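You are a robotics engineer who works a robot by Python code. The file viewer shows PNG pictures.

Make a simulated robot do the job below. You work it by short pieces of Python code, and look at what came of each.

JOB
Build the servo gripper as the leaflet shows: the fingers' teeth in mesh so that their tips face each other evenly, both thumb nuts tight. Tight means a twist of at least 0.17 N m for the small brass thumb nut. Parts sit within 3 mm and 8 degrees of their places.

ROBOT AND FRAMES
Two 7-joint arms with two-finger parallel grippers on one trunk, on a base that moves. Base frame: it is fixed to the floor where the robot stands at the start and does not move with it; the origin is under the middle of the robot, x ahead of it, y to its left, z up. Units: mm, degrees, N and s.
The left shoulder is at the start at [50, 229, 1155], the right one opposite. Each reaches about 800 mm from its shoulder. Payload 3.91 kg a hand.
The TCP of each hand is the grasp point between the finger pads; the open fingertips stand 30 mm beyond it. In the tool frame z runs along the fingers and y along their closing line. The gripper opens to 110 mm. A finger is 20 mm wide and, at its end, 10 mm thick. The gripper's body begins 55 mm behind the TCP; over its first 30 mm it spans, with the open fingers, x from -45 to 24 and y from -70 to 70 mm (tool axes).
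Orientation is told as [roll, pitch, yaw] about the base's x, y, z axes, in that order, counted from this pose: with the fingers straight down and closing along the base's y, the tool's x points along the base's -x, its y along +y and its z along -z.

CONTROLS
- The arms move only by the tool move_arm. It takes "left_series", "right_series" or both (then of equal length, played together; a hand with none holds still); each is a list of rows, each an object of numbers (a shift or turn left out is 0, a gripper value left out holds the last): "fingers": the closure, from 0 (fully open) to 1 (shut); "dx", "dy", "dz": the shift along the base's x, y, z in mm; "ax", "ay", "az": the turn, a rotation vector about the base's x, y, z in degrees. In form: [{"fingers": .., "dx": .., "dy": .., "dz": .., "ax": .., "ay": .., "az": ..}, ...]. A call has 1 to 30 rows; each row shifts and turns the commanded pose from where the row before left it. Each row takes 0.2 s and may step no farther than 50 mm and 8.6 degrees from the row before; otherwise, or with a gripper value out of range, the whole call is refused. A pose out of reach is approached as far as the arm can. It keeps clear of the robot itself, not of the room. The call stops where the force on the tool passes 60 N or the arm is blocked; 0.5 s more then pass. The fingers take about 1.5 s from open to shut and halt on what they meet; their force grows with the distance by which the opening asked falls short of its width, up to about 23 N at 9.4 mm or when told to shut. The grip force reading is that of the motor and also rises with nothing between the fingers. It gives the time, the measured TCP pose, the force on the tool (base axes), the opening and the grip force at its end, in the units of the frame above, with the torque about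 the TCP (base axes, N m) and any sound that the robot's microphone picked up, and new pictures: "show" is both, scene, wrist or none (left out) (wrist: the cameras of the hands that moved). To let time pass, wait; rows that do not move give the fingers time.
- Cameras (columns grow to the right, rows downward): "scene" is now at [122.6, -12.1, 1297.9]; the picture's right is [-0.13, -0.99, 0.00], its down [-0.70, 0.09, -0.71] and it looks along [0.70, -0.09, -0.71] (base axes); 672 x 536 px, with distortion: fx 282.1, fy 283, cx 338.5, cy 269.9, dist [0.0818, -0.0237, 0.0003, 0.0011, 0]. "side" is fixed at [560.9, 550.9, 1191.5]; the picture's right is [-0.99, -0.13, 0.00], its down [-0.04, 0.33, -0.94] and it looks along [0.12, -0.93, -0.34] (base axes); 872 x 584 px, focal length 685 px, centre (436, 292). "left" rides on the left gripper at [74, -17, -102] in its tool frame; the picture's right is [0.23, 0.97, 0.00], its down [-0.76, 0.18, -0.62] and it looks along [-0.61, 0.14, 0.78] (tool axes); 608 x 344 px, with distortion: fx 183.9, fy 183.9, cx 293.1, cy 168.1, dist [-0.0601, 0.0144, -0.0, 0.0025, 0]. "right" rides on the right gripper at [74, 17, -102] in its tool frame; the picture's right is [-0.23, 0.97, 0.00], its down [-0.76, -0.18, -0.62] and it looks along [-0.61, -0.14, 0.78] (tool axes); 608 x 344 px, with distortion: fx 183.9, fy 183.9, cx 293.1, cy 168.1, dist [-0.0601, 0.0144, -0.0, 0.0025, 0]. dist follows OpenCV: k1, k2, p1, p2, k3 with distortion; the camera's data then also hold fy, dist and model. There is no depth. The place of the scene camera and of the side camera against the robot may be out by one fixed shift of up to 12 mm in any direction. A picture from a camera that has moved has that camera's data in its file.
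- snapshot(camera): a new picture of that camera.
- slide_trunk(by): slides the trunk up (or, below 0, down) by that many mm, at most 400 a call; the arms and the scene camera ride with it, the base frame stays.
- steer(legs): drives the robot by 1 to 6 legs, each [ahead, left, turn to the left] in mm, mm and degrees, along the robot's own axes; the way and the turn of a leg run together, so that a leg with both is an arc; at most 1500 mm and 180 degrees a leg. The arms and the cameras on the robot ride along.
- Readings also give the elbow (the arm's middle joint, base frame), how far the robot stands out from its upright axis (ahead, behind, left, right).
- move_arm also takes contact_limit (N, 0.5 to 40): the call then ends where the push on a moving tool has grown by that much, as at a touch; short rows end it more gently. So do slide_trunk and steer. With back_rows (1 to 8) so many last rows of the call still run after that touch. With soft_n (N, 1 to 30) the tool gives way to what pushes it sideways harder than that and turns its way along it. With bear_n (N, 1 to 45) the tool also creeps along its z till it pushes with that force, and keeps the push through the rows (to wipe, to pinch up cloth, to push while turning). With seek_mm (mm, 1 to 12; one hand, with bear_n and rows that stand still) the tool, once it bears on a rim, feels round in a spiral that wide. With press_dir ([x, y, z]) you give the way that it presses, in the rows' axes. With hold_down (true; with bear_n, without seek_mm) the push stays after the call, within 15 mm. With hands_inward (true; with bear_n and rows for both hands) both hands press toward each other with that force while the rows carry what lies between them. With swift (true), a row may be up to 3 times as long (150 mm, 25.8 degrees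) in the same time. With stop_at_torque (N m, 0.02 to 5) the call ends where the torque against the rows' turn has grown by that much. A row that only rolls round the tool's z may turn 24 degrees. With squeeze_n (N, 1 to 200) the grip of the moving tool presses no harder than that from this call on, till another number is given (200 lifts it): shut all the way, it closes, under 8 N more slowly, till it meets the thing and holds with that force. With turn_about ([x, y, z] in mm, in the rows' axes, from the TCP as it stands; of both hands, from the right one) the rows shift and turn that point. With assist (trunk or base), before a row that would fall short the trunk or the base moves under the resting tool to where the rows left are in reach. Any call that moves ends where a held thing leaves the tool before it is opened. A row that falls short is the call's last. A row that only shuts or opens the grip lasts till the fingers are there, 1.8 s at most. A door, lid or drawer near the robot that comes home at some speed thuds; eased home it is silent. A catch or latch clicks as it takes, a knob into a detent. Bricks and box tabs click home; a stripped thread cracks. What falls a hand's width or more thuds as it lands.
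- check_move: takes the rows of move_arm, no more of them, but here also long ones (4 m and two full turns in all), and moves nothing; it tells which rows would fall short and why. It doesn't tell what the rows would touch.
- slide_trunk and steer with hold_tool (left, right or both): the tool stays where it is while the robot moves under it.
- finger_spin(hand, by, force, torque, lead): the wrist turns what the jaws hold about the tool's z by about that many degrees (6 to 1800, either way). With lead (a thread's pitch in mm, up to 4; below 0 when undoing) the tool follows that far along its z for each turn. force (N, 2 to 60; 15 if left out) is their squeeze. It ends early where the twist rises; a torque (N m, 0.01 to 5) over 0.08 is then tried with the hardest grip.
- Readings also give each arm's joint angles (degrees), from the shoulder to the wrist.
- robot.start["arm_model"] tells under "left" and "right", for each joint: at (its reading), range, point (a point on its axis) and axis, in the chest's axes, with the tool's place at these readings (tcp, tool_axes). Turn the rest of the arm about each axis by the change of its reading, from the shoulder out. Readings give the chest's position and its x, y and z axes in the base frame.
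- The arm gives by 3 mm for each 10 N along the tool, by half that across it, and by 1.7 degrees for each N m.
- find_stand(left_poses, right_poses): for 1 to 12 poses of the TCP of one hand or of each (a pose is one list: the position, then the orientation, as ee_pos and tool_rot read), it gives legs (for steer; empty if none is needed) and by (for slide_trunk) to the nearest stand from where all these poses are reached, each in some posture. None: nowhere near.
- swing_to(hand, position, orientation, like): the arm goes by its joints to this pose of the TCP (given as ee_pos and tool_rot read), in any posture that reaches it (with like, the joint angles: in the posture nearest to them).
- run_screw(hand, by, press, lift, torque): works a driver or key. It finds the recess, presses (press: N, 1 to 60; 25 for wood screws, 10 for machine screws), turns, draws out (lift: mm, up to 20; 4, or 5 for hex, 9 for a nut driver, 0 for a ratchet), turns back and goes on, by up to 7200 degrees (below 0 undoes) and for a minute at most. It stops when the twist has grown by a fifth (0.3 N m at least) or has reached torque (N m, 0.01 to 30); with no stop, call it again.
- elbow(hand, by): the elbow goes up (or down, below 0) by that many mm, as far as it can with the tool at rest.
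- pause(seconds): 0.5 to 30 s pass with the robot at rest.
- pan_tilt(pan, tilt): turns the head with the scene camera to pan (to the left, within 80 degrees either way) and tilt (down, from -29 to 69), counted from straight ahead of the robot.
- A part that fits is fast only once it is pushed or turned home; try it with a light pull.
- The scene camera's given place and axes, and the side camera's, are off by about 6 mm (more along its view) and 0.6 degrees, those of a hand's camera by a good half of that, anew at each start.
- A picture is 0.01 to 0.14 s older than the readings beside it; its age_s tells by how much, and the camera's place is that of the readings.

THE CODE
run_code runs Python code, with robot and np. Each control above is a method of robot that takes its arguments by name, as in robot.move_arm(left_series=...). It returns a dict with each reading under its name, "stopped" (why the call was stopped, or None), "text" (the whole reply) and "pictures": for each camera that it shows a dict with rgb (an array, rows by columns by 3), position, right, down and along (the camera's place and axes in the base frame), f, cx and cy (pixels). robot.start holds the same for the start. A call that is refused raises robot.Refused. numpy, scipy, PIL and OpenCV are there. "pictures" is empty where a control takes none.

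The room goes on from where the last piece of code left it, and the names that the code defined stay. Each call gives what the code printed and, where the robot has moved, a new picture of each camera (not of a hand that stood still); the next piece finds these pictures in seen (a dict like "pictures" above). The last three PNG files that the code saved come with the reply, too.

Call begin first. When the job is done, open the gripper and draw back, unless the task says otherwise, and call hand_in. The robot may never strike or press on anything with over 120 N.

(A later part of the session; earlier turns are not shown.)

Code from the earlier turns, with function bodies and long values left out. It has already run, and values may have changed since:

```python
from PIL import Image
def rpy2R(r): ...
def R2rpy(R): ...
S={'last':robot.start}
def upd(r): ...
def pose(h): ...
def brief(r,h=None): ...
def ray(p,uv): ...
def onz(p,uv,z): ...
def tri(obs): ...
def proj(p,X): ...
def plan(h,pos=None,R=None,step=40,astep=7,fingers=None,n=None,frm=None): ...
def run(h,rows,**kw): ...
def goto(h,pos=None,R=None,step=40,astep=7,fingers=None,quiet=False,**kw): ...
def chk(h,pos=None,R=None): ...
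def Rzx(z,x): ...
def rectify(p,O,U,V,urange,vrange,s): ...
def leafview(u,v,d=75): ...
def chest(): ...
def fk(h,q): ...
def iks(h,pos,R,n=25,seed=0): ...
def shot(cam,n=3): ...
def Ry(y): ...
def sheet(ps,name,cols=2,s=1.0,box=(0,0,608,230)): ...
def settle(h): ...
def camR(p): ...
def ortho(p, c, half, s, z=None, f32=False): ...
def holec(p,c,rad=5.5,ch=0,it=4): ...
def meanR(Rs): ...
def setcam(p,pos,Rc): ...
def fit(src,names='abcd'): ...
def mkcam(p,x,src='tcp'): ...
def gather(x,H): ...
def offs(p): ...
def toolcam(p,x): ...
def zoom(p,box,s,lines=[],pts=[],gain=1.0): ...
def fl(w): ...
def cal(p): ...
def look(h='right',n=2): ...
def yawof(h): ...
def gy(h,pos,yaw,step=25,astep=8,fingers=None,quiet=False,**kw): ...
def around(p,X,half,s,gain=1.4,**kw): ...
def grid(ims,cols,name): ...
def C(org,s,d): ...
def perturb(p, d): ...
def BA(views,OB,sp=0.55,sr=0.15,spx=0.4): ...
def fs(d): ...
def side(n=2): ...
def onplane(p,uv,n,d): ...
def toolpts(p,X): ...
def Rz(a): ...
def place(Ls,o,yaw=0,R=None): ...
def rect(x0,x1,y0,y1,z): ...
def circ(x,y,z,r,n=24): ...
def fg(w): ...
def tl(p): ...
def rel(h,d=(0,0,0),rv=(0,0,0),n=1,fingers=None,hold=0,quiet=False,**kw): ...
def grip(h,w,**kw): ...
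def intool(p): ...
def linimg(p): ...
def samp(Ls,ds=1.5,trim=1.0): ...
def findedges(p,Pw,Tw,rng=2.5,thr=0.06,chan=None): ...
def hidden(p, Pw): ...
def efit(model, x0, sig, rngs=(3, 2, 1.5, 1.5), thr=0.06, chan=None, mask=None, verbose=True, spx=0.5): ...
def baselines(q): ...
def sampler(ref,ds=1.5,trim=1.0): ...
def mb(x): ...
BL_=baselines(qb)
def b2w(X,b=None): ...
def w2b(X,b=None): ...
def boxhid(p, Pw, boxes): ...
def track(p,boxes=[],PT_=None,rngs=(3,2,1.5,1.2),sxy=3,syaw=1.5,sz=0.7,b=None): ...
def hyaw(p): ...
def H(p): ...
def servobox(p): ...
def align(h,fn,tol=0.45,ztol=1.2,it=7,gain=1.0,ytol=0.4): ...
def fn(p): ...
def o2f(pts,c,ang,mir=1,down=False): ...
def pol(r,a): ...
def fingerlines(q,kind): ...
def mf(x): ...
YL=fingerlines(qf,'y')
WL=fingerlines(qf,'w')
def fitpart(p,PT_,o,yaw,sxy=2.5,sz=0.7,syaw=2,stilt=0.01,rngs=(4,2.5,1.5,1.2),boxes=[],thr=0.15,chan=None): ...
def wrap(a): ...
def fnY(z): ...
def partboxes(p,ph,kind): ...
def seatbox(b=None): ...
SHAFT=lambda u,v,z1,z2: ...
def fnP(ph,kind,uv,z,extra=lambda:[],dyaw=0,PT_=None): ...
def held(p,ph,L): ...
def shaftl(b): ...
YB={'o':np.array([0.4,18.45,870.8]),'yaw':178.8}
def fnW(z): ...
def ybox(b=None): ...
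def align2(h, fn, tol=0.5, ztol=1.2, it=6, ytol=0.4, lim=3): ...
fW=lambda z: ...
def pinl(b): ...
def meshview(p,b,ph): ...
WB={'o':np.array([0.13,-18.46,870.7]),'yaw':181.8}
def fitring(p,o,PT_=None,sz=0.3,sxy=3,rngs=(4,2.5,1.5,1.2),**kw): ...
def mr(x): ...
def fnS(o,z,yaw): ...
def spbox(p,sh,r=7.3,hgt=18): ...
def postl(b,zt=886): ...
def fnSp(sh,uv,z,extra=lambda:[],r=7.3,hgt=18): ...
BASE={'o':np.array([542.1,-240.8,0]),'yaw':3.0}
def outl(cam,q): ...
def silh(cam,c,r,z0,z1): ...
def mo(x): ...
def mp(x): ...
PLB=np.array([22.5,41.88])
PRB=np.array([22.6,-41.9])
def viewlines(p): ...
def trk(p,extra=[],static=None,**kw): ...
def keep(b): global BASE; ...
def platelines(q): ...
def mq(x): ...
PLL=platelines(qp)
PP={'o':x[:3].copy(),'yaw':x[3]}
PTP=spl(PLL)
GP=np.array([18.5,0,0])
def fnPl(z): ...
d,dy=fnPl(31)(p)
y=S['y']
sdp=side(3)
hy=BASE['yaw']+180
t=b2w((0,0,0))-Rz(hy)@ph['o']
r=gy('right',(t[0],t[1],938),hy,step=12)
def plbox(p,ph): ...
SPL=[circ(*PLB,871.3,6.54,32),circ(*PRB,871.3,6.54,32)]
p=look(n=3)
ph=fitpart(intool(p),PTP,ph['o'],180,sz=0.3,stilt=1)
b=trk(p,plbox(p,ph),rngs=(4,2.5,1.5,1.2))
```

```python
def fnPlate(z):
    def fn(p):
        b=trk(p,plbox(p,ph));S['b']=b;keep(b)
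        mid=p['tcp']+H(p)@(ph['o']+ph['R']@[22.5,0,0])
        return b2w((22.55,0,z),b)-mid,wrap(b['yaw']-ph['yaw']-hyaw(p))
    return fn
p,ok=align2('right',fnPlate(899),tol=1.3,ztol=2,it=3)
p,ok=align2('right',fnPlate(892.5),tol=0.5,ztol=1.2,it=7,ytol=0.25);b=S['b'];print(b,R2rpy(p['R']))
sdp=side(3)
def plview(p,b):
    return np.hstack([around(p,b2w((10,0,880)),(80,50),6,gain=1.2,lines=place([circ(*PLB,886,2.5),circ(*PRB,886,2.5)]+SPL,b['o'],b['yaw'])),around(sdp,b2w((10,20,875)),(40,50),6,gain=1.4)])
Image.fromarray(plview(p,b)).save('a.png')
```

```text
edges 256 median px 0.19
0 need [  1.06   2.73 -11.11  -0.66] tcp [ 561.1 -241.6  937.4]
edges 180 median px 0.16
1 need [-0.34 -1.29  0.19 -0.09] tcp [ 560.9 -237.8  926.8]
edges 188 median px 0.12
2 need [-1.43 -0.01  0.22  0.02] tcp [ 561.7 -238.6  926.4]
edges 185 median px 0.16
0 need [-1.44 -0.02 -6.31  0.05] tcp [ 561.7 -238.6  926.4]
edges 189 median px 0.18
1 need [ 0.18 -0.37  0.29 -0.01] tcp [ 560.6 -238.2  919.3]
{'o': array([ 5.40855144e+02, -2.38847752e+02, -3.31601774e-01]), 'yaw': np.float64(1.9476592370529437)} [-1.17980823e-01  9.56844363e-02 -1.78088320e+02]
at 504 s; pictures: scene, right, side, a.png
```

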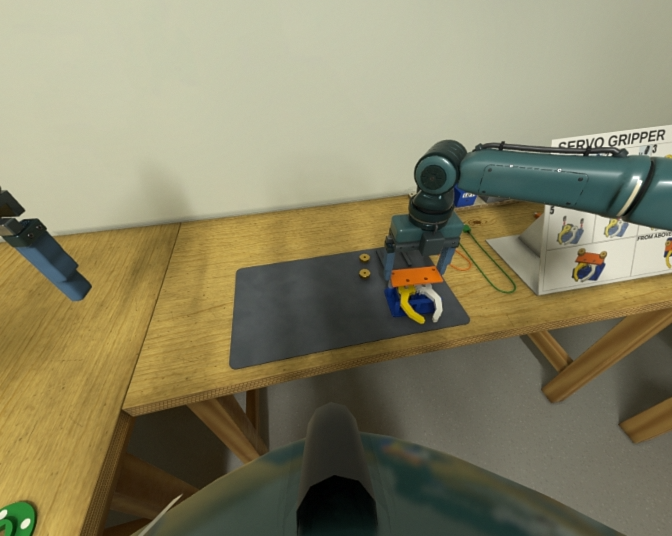

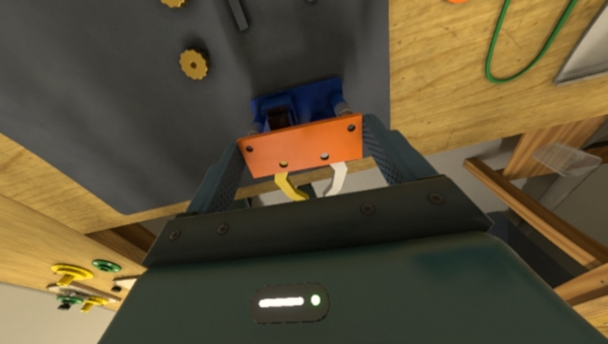

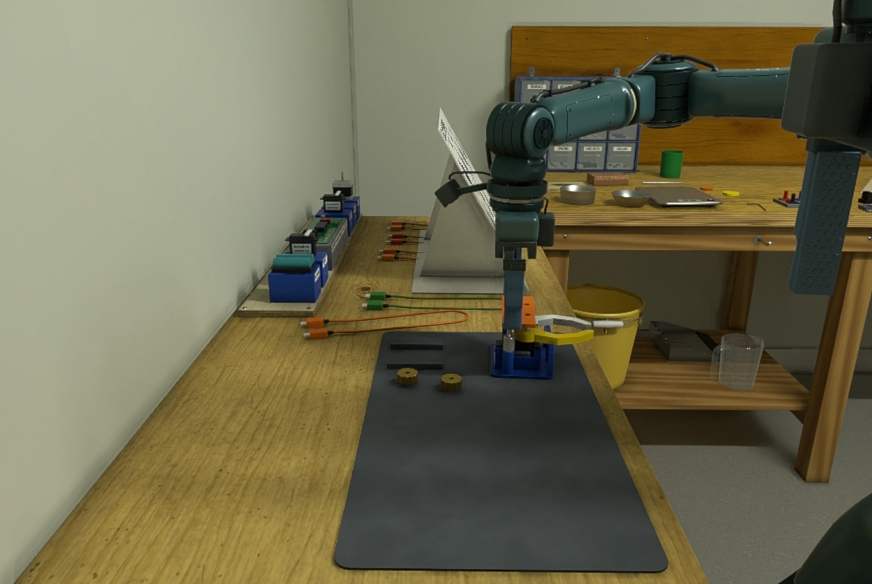

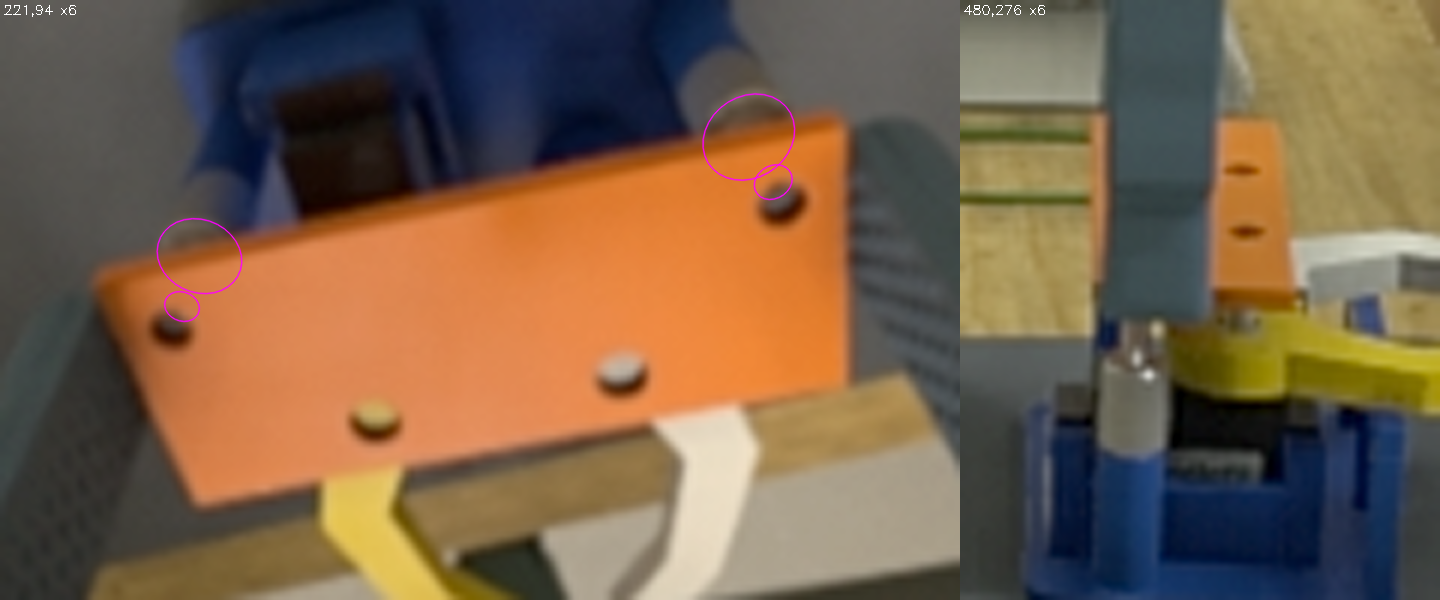

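```python
f=fnPlate(875.7)
r=rel('right',(0.1,-0.2,-9),n=12,contact_limit=2)
p=look(n=3);ph2=fitpart(intool(p),PTP,ph['o'],180,sz=0.3,stilt=1);print(ph2['o'],ph2['yaw'],ph2['tilt'])
d,dy=f(p);print(d.round(2),dy,S['b']);b=S['b']
sdp=side(3);Image.fromarray(plview(p,b)).save('a.png')
```

```text
right pos [561.4, -238.6, 919.1] rot [0.0, 0.1, -178.1] F [0.1, 1.0, 0.2] T [-0.03, -0.02, 0.04] w 97.1 gf 22.8
STOPPED: stopped in row 5 (right hand): the force on the tool changed by as much as was asked; the commanded pose now lies on the row's line, as far along as the tool got
edges 196 median px 0.1
[ 19.93673197  -0.28681175 -27.68972017] 180.05732729831394 [0.07002574 0.73933054]
edges 187 median px 0.16
[  0.58   0.28 -15.34] -0.11885750181147614 {'o': array([ 5.41866920e+02, -2.39376917e+02, -2.24249325e-02]), 'yaw': np.float64(1.8003745392186472)}
at 506 s; pictures: scene, side, a.png
```

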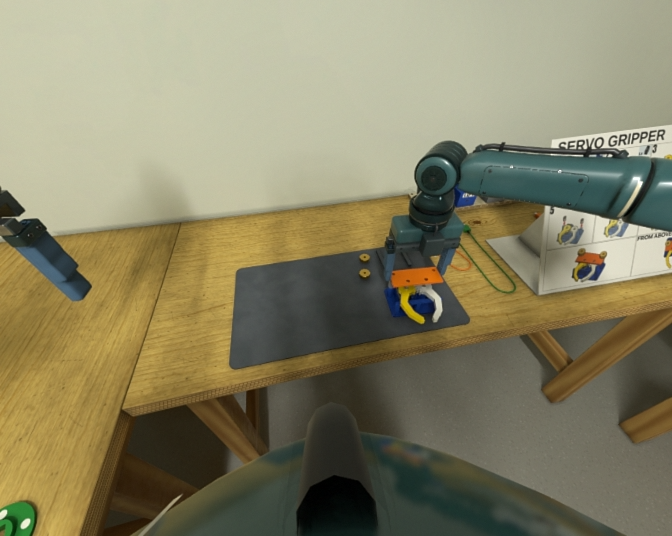

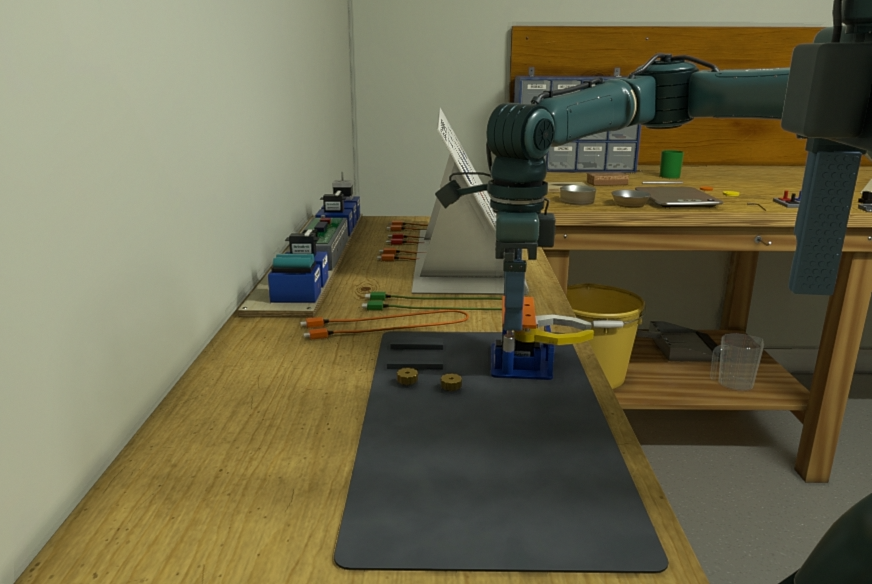

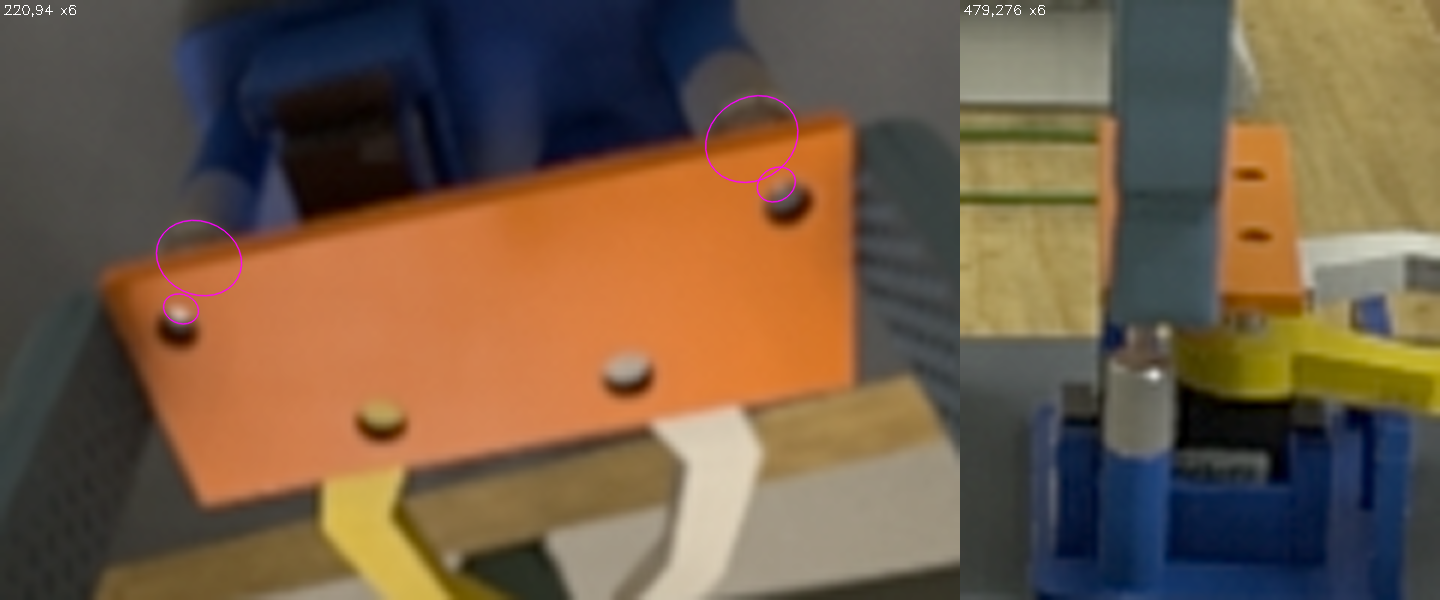

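```python
for k in range(5):
    rel('right',(d[0]*.8,d[1]*.7,2.5),(0,0,dy*0.5),n=1,quiet=True)
    r=rel('right',(0,0,-8),n=12,contact_limit=2.5,quiet=True)
    p=look(n=3);d,dy=f(p);print(k,d.round(2),round(dy,2),S['b'])
    if d[2]>-13: break
ph2=fitpart(intool(p),PTP,ph['o'],180,sz=0.3,stilt=1);print(ph2['o'],ph2['yaw'],ph2['tilt']);b=S['b']
sdp=side(3);Image.fromarray(plview(p,b)).save('a.png')
```

```text
right pos [561.6, -238.8, 918.3] rot [-0.1, 0.2, -178.5] F [0.0, -0.6, 0.1] T [0.04, 0.03, 0.01] w 97.1 gf 22.7
STOPPED: stopped in row 8 (right hand): the force on the tool changed by as much as was asked; the commanded pose now lies on the row's line, as far along as the tool got
edges 183 median px 0.21
0 [ -0.32  -0.84 -15.08] 0.32 {'o': array([ 5.41172003e+02, -2.40339819e+02,  1.83470732e-01]), 'yaw': np.float64(1.856703761617361)}
right pos [562.3, -239.7, 918.9] rot [0.0, 0.2, -178.5] F [0.5, 0.1, -0.2] T [-0.01, -0.04, 0.05] w 97.1 gf 23.2
STOPPED: stopped in row 6 (right hand): the force on the tool changed by as much as was asked; the commanded pose now lies on the row's line, as far along as the tool got
edges 182 median px 0.16
1 [  0.62  -0.1  -15.33] -0.32 {'o': array([ 5.41216563e+02, -2.39945472e+02, -1.93194335e-01]), 'yaw': np.float64(1.2524599223478625)}
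edges 198 median px 0.16
2 [-0.72  0.62 -9.47] -0.52 {'o': array([ 5.40981833e+02, -2.40058001e+02, -1.17960448e-01]), 'yaw': np.float64(0.9234664007337706)}
edges 195 median px 0.14
[ 19.90714692  -0.23863262 -27.72346163] 179.90133232091586 [0.0054486  0.59992116]
at 516 s; pictures: scene, right, side, a.png
```

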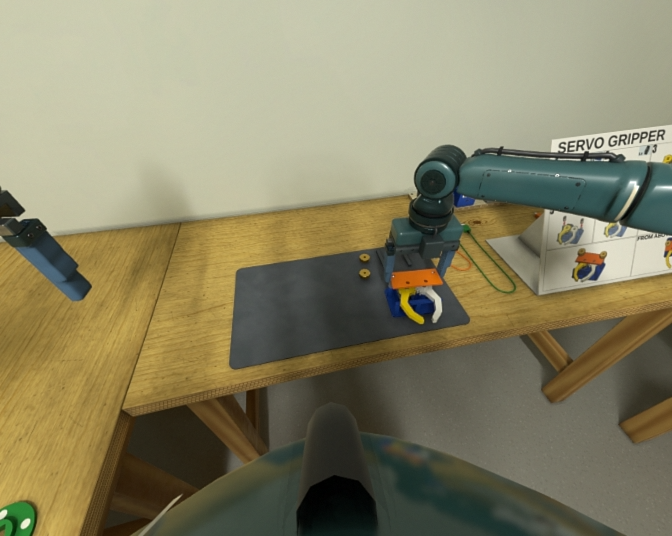

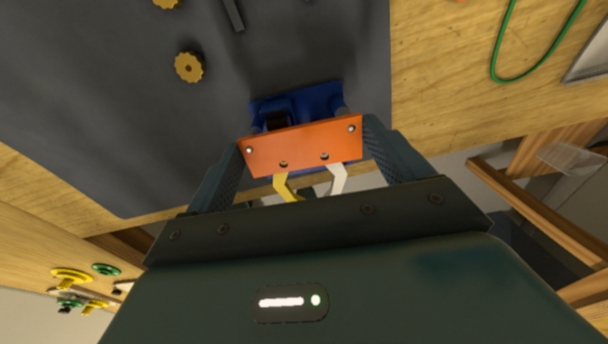

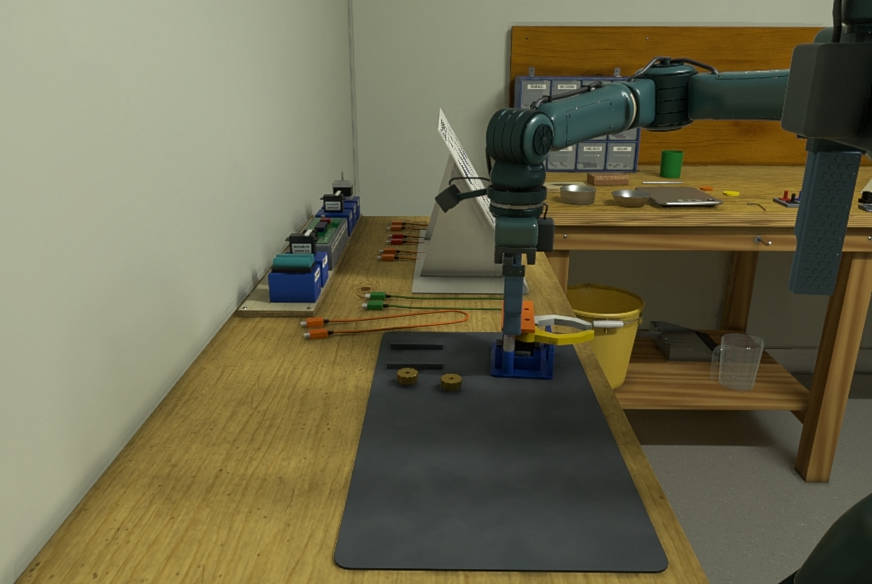

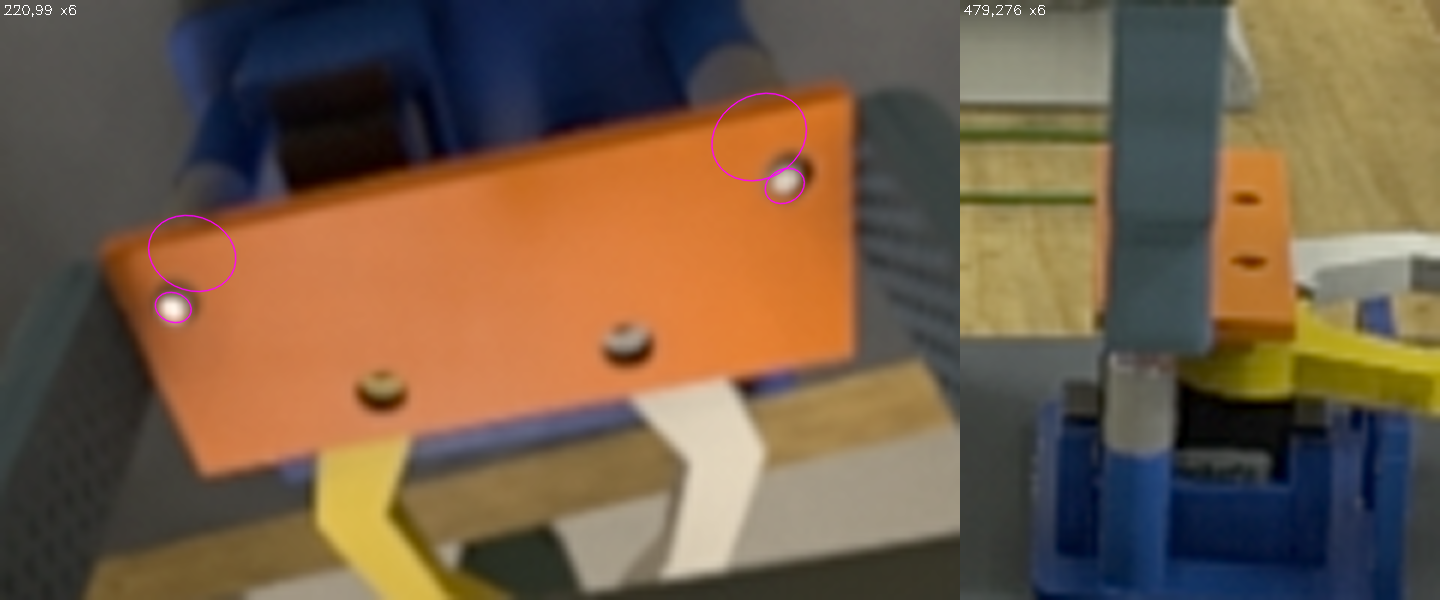

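```python
r=rel('right',(d[0]*.6,d[1]*.6,-4),(0,0,dy*0.6),n=6,contact_limit=2.5,quiet=True)
p=look(n=3);d,dy=f(p);print(d.round(2),round(dy,2),S['b'])
if not r['stopped']:
    r=rel('right',(d[0]*.4,d[1]*.4,-9),n=12,contact_limit=3,quiet=True)
    p=look(n=3);d,dy=f(p);print(d.round(2),round(dy,2),S['b'])
ph2=fitpart(intool(p),PTP,ph['o'],180,sz=0.3,stilt=1);print(ph2['o'],ph2['yaw'],ph2['tilt']);b=S['b']
sdp=side(3);Image.fromarray(plview(p,b)).save('a.png')
```

```text
edges 185 median px 0.17
[-0.9  -0.27 -6.68] -0.38 {'o': array([ 5.40424622e+02, -2.39294983e+02,  2.99884996e-01]), 'yaw': np.float64(1.0676852752390358)}
right pos [560.4, -239.3, 905.2] rot [0.0, 0.2, -178.6] F [-0.3, -0.1, 0.6] T [-0.03, -0.02, -0.03] w 97.1 gf 22.8
STOPPED: stopped in row 8 (right hand): the force on the tool changed by as much as was asked; the commanded pose now lies on the row's line, as far along as the tool got
edges 221 median px 0.17
[ 0.37 -0.66 -1.45] -0.75 {'o': array([ 5.40693222e+02, -2.40284796e+02,  3.69141473e-01]), 'yaw': np.float64(0.7789086535684693)}
edges 148 median px 0.13
[ 20.04510771  -0.40768252 -27.74746333] 180.19277131684836 [0.33829459 0.36695238]
at 520 s; pictures: scene, right, side, a.png
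```

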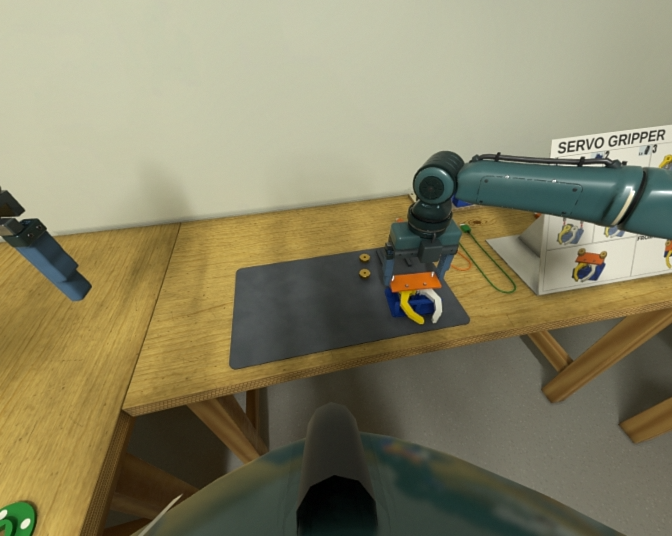

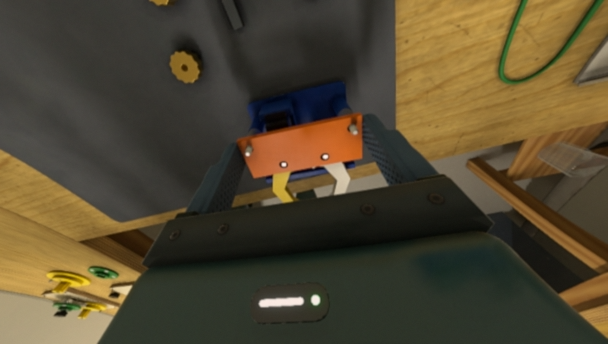

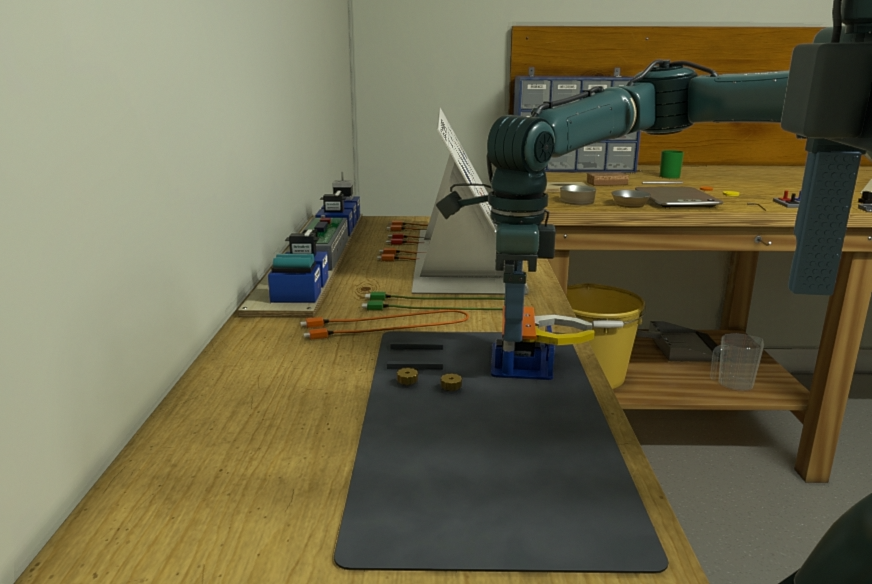

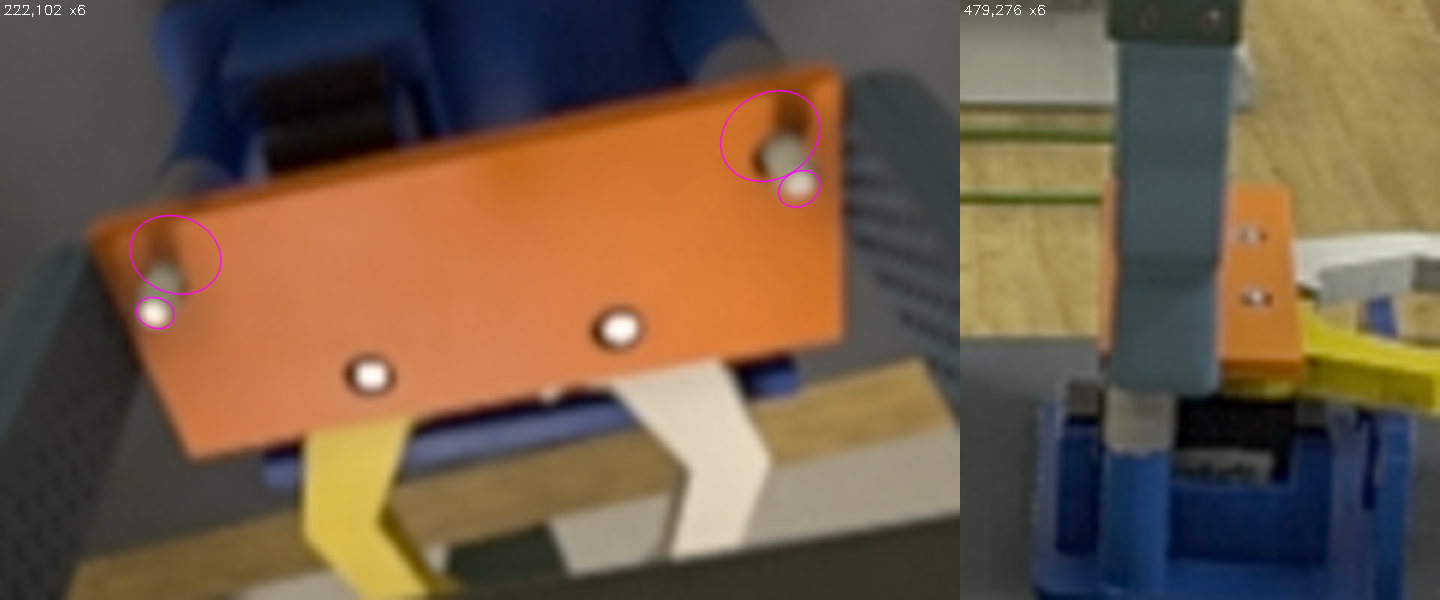

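```python
grip('right',110)
rel('right',(0,0,30),n=8,contact_limit=2.5)
PB={'o':np.array([0.05,0,877.]),'yaw':0}
def pbox(b=None):
    b=b or BASE;return [(b2w(PB['o']-[0,0,0.8],b),Rz(b['yaw']),(-9,-49.8,-4),(31.5,49.8,0))]
POSTZ={'L':(878.5,884.5),'R':(878.5,884.5)}
res=[]
for pos,yaw in [((540,-240,935),181),((548,-225,935),91),((560,-240,935),1)]:
    gy('right',pos,yaw);p=look(n=3);b=trk(p,pbox(),rngs=(4,2.5,1.5,1.2));print(b);keep(b)
    y=fitpart(p,PTP,b2w(PB['o'],b),b['yaw'],sz=1.,stilt=2);print('plate in base',w2b(y['o'],b).round(2),round(y['yaw']-b['yaw'],2),y['tilt'].round(2));res.append((p,b,y))
sdp=side(4)
Image.fromarray(np.hstack([around(p,b2w((-15,0,870)),(75,60),6,gain=1.3),around(sdp,b2w((0,10,860)),(45,45),8,gain=1.4)])).save('a.png')
```

```text
right pos [559.5, -239.4, 905.2] rot [-0.1, -0.2, -178.4] F [0.4, -0.8, 0.7] T [-0.01, 0.0, -0.01] w 109.9 gf 0.1
right pos [560.7, -238.2, 937.2] rot [-0.1, -0.1, -178.5] F [-1.2, 0.9, 0.3] T [0.01, -0.02, 0.01] w 109.9 gf 0.1
right pos [539.1, -242.4, 931.9] rot [0.0, 0.0, -179.1] F [0.6, -0.8, -0.8] T [-0.03, 0.0, 0.01] w 109.9 gf 0.1
edges 345 median px 0.22
{'o': array([ 540.87864349, -240.15023747,   -0.8751935 ]), 'yaw': np.float64(0.80231289555515)}
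edges 179 median px 0.14
plate in base [-4.7000e-01  8.0000e-02  8.7638e+02] 0.77 [-0.26 -2.12]
right pos [548.5, -225.3, 936.8] rot [0.2, 0.2, 90.9] F [0.2, 0.6, 0.0] T [-0.01, 0.0, 0.04] w 109.9 gf 0.1
edges 208 median px 0.23
{'o': array([ 5.41225660e+02, -2.40016567e+02, -1.58586826e-02]), 'yaw': np.float64(1.1450422288808695)}
edges 223 median px 0.15
plate in base [-4.2000e-01  2.9000e-01  8.7629e+02] 0.41 [-0.3  -0.99]
right pos [561.6, -238.7, 935.3] rot [0.0, 0.2, 0.5] F [-0.5, -0.2, 0.0] T [0.03, -0.01, 0.03] w 109.9 gf 0.0
edges 234 median px 0.23
{'o': array([ 542.56661527, -240.23657201,   -1.05415344]), 'yaw': np.float64(0.09662408501848277)}
edges 213 median px 0.13
plate in base [-7.8000e-01  5.9000e-01  8.7711e+02] 1.37 [-0.02 -1.89]
at 531 s; pictures: scene, right, side, a.png
```

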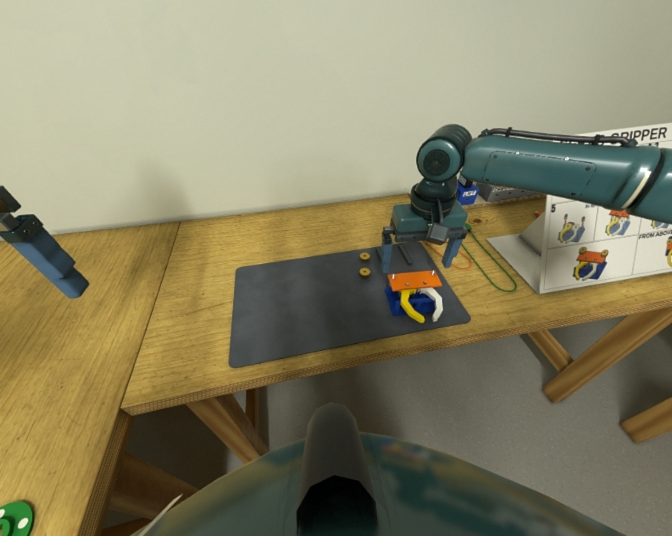

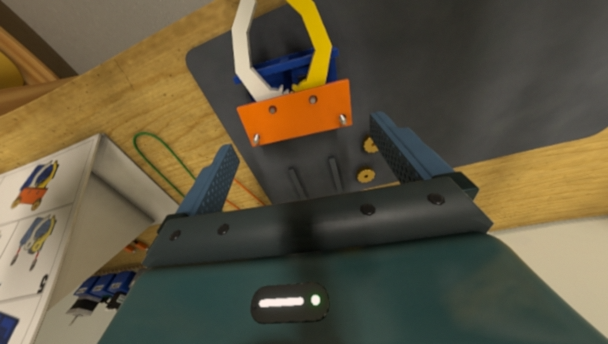

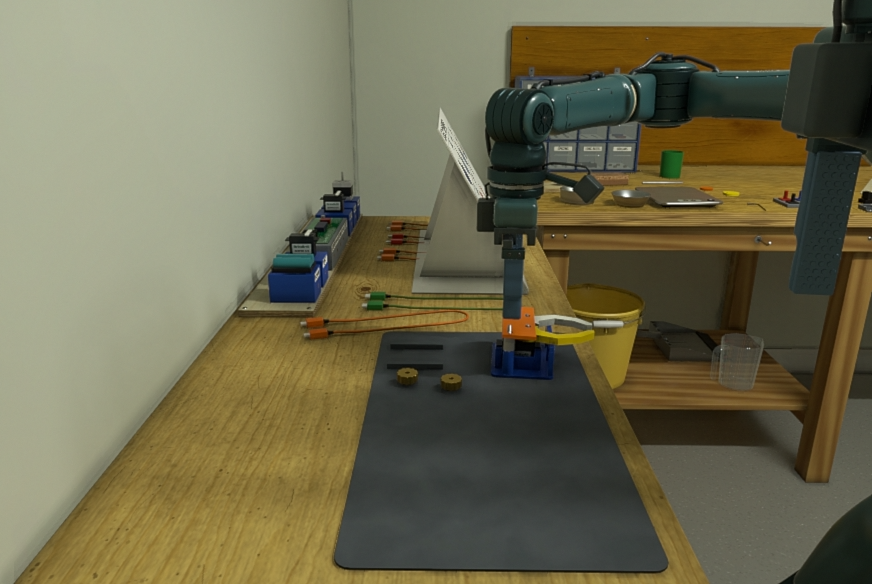

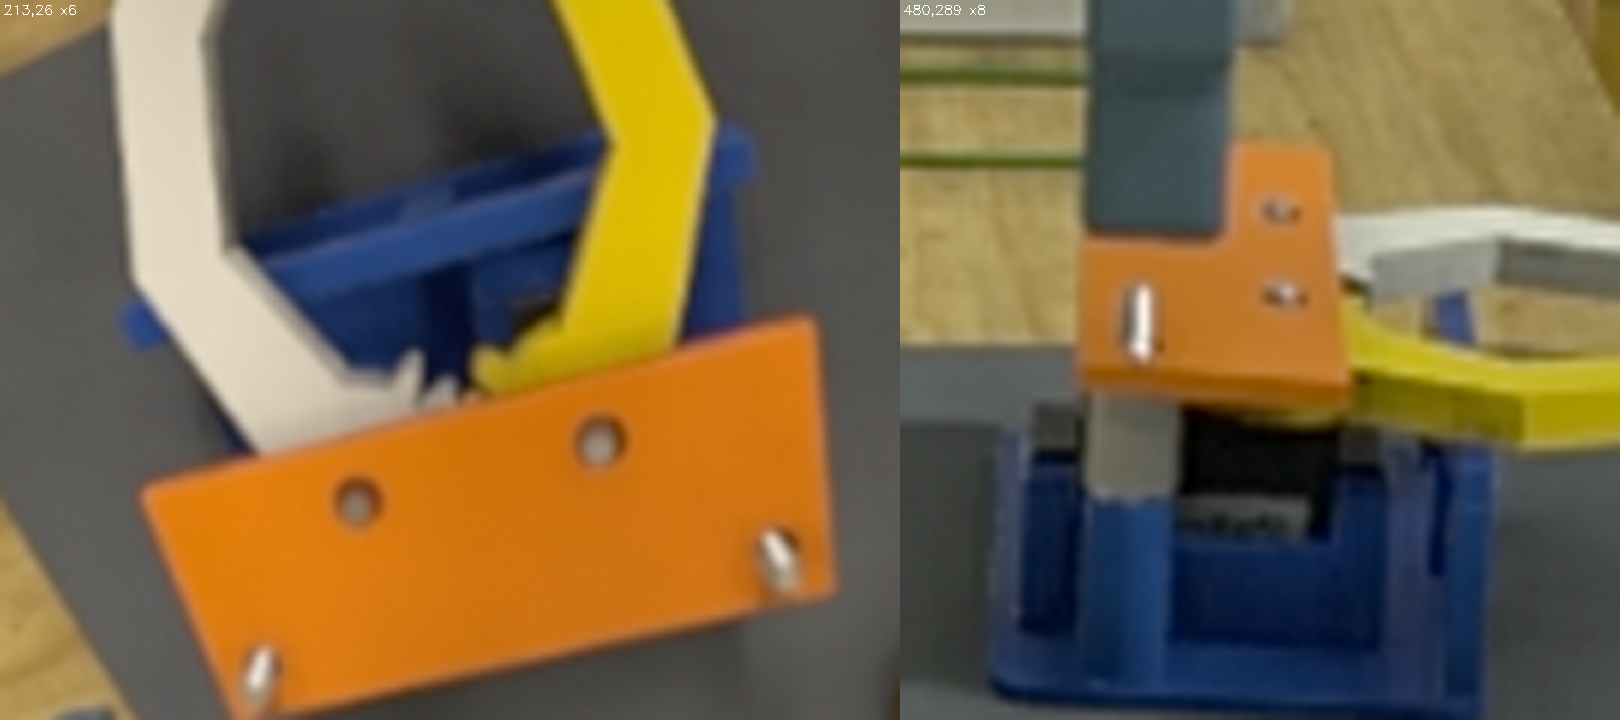

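```python
PB={'o':np.array([-0.5,0.25,876.4]),'yaw':0.7}
BASE={'o':np.array([541.3,-240.1,0]),'yaw':0.85}
def nutlines(q):
    ro,ri,rh=q;a=np.arange(25)*15
    return [np.array([[*pol(ro if k%2==0 else ri,a[k]),0] for k in range(25)]),circ(0,0,0,rh,24)]
snut=sampler(nutlines((13.2,12,2.6)))
gy('right',(600,-170,940),45)
NV=[]
gy('right',(655,-135,885),90);NV.append(look(n=3))
gy('right',(680,-150,885),0);NV.append(look(n=3))
gy('right',(655,-165,885),-80);NV.append(look(n=3))
grid([ortho(p,(654,-154,831),(48,24),9)[0] for p in NV],3,'a.png')
```

```text
right pos [598.1, -171.1, 942.2] rot [-0.1, -0.1, 45.2] F [0.3, -0.9, 0.1] T [0.0, 0.0, 0.03] w 109.9 gf 0.0
right pos [654.3, -135.1, 883.1] rot [0.0, 0.1, 90.2] F [0.8, 0.0, -0.1] T [-0.03, -0.01, 0.0] w 109.9 gf 0.1
right pos [682.5, -147.2, 885.0] rot [0.3, 0.0, 0.0] F [0.3, -0.8, 0.3] T [0.01, 0.0, 0.03] w 109.9 gf 0.1
right pos [653.7, -166.0, 883.7] rot [-0.2, -0.2, -80.2] F [-0.3, 0.7, -0.7] T [0.01, -0.01, -0.02] w 109.9 gf 0.0
at 541 s; pictures: scene, right, side, a.png
```

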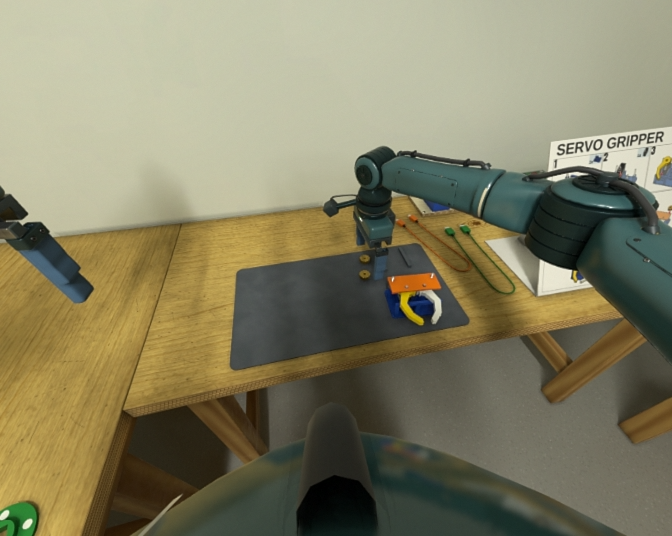

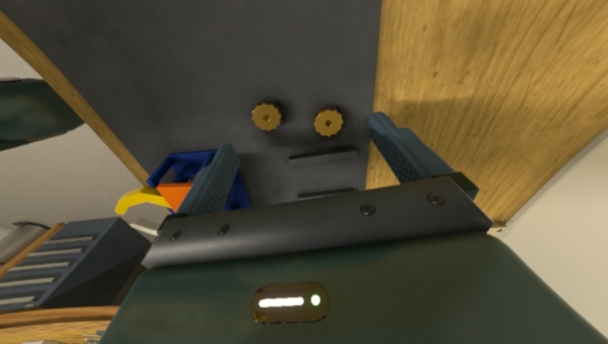

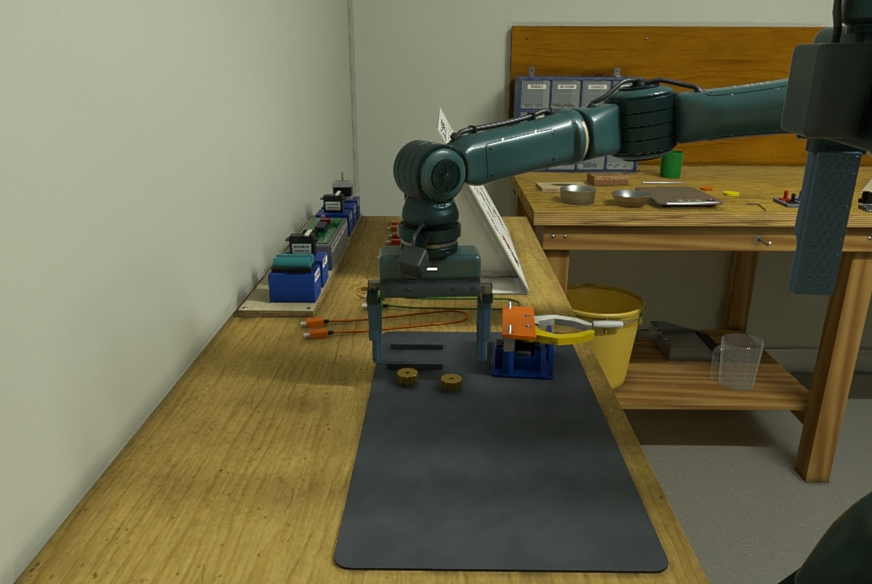

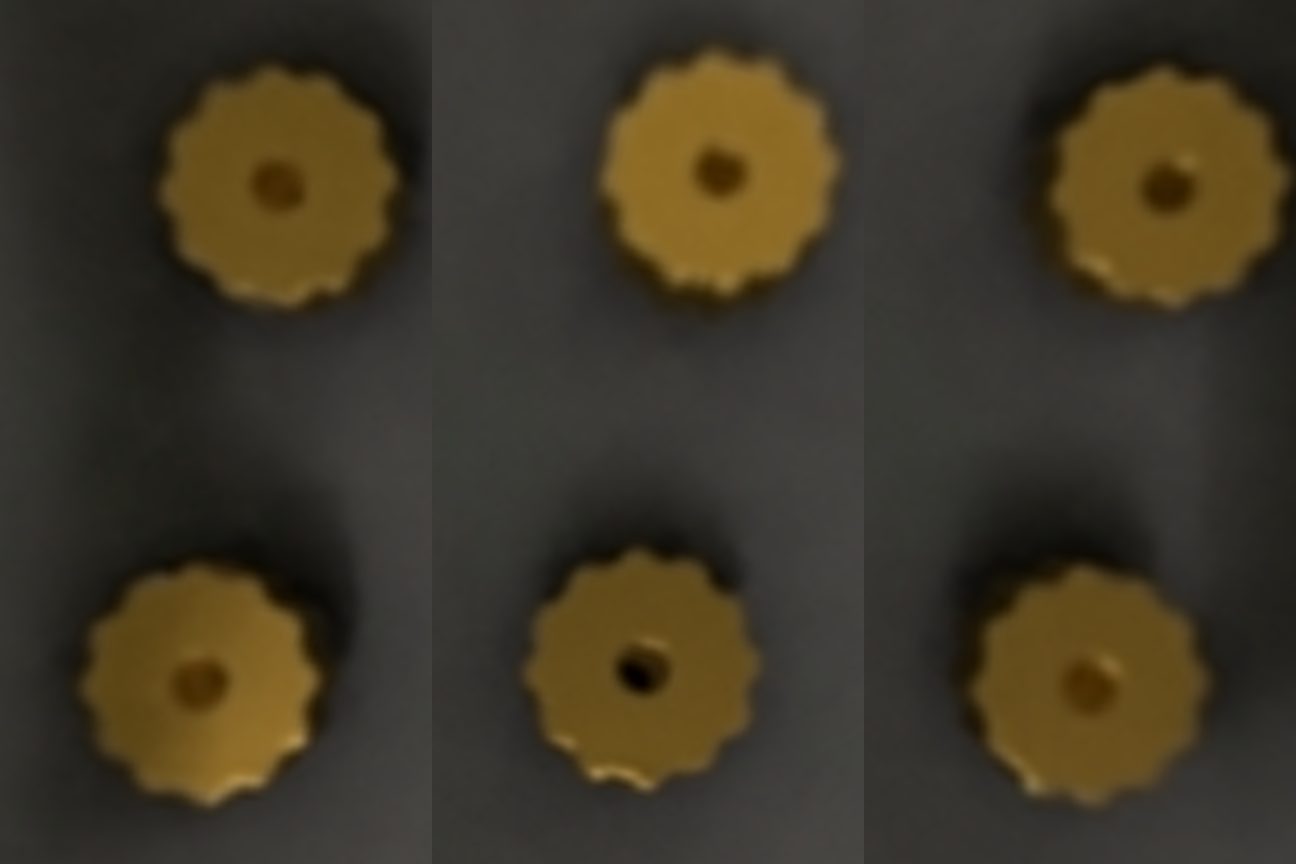

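```python
for p in NV: linimg(p)
def mn(x):
    L=nutlines(x[7:10]);A=snut(place(L,(x[0],x[1],x[4]),x[5]));Bq=snut(place(L,(x[2],x[3],x[4]),x[6]))
    return [(perturb(p,x[10+6*k:16+6*k]),np.vstack([A[0],Bq[0]]),np.vstack([A[1],Bq[1]])) for k,p in enumerate(NV)]
x=efit(mn,np.r_[626.5,-153.3,681.8,-162,831.5,3,3,13.2,12,2.8,np.zeros(18)],np.r_[2,2,2,2,2,5,5,1,1,1,np.tile([.55,.55,.55,.15,.15,.15],3)],rngs=(3,2,1.5,1.2),thr=0.15)
print(x[:10].round(2),x[10:].reshape(-1,6).round(2))
NL=nutlines(x[7:10]);PTN=snut(NL)
N1={'o':np.array([x[0],x[1],x[4]]),'yaw':x[5]};N2={'o':np.array([x[2],x[3],x[4]]),'yaw':x[6]}
def fnN(N,z,hy):
    def fn(p):
        y=fitpart(p,PTN,N['o'],N['yaw'],sz=0.3,syaw=3);S['y']=y
        return y['o']+[0,0,z]-p['tcp'],0
    return fn
hy=N1['yaw']+105
gy('right',(N1['o'][0],N1['o'][1],885),hy,fingers=fg(42))
p,ok=align2('right',fnN(N1,33,hy),tol=1.5,ztol=2,it=3)
p,ok=align2('right',fnN(N1,23,hy),tol=0.6,ztol=0.9,it=6);y=S['y'];c0=H(p).T@(y['o']-p['tcp']);print(c0,R2rpy(p['R']))
sdp=side(3)
Image.fromarray(np.hstack([around(p,y['o'],(40,35),9,gain=1.4,lines=place(NL,y['o'],y['yaw'])),around(sdp,y['o'],(40,35),9,gain=1.4)])).save('a.png')
```

```text
edges 288 median px 0.13
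[ 626.51 -153.35  680.79 -161.88  834.01    2.95    4.28   12.89   11.66
    2.96] [[ 0.31  0.02 -0.02  0.   -0.02  0.01]
 [-0.54 -0.31 -0.02 -0.02  0.03 -0.01]
 [ 0.3   0.29 -0.15  0.02 -0.01  0.01]]
right pos [629.6, -153.5, 887.5] rot [0.2, 0.2, 108.1] F [0.1, 0.0, 0.8] T [-0.01, 0.01, 0.0] w 42.0 gf 0.0
edges 48 median px 0.13
0 need [ -2.06   1.27 -20.56   0.  ] tcp [ 629.3 -153.8  887.6]
edges 48 median px 0.13
1 need [0.81 0.43 0.43 0.  ] tcp [ 626.1 -153.8  866.6]
edges 48 median px 0.1
0 need [ 0.75  0.48 -9.62  0.  ] tcp [ 626.2 -153.8  866.6]
edges 48 median px 0.13
1 need [ 0.66  0.52 -0.66  0.  ] tcp [ 626.6 -153.2  857.7]
edges 48 median px 0.09
2 need [-1.26  0.39  0.65  0.  ] tcp [ 628.6 -152.9  856.4]
edges 48 median px 0.09
3 need [-1.33 -0.54  0.05  0.  ] tcp [ 627.7 -151.   857. ]
edges 48 median px 0.09
4 need [-0.11  0.19  0.38  0.  ] tcp [ 627.5 -152.7  856.6]
[ 2.56166529e-01  9.91265565e-03 -2.26164022e+01] [8.95361255e-02 1.11351817e-01 1.07865221e+02]
at 555 s; pictures: scene, right, side, a.png
```

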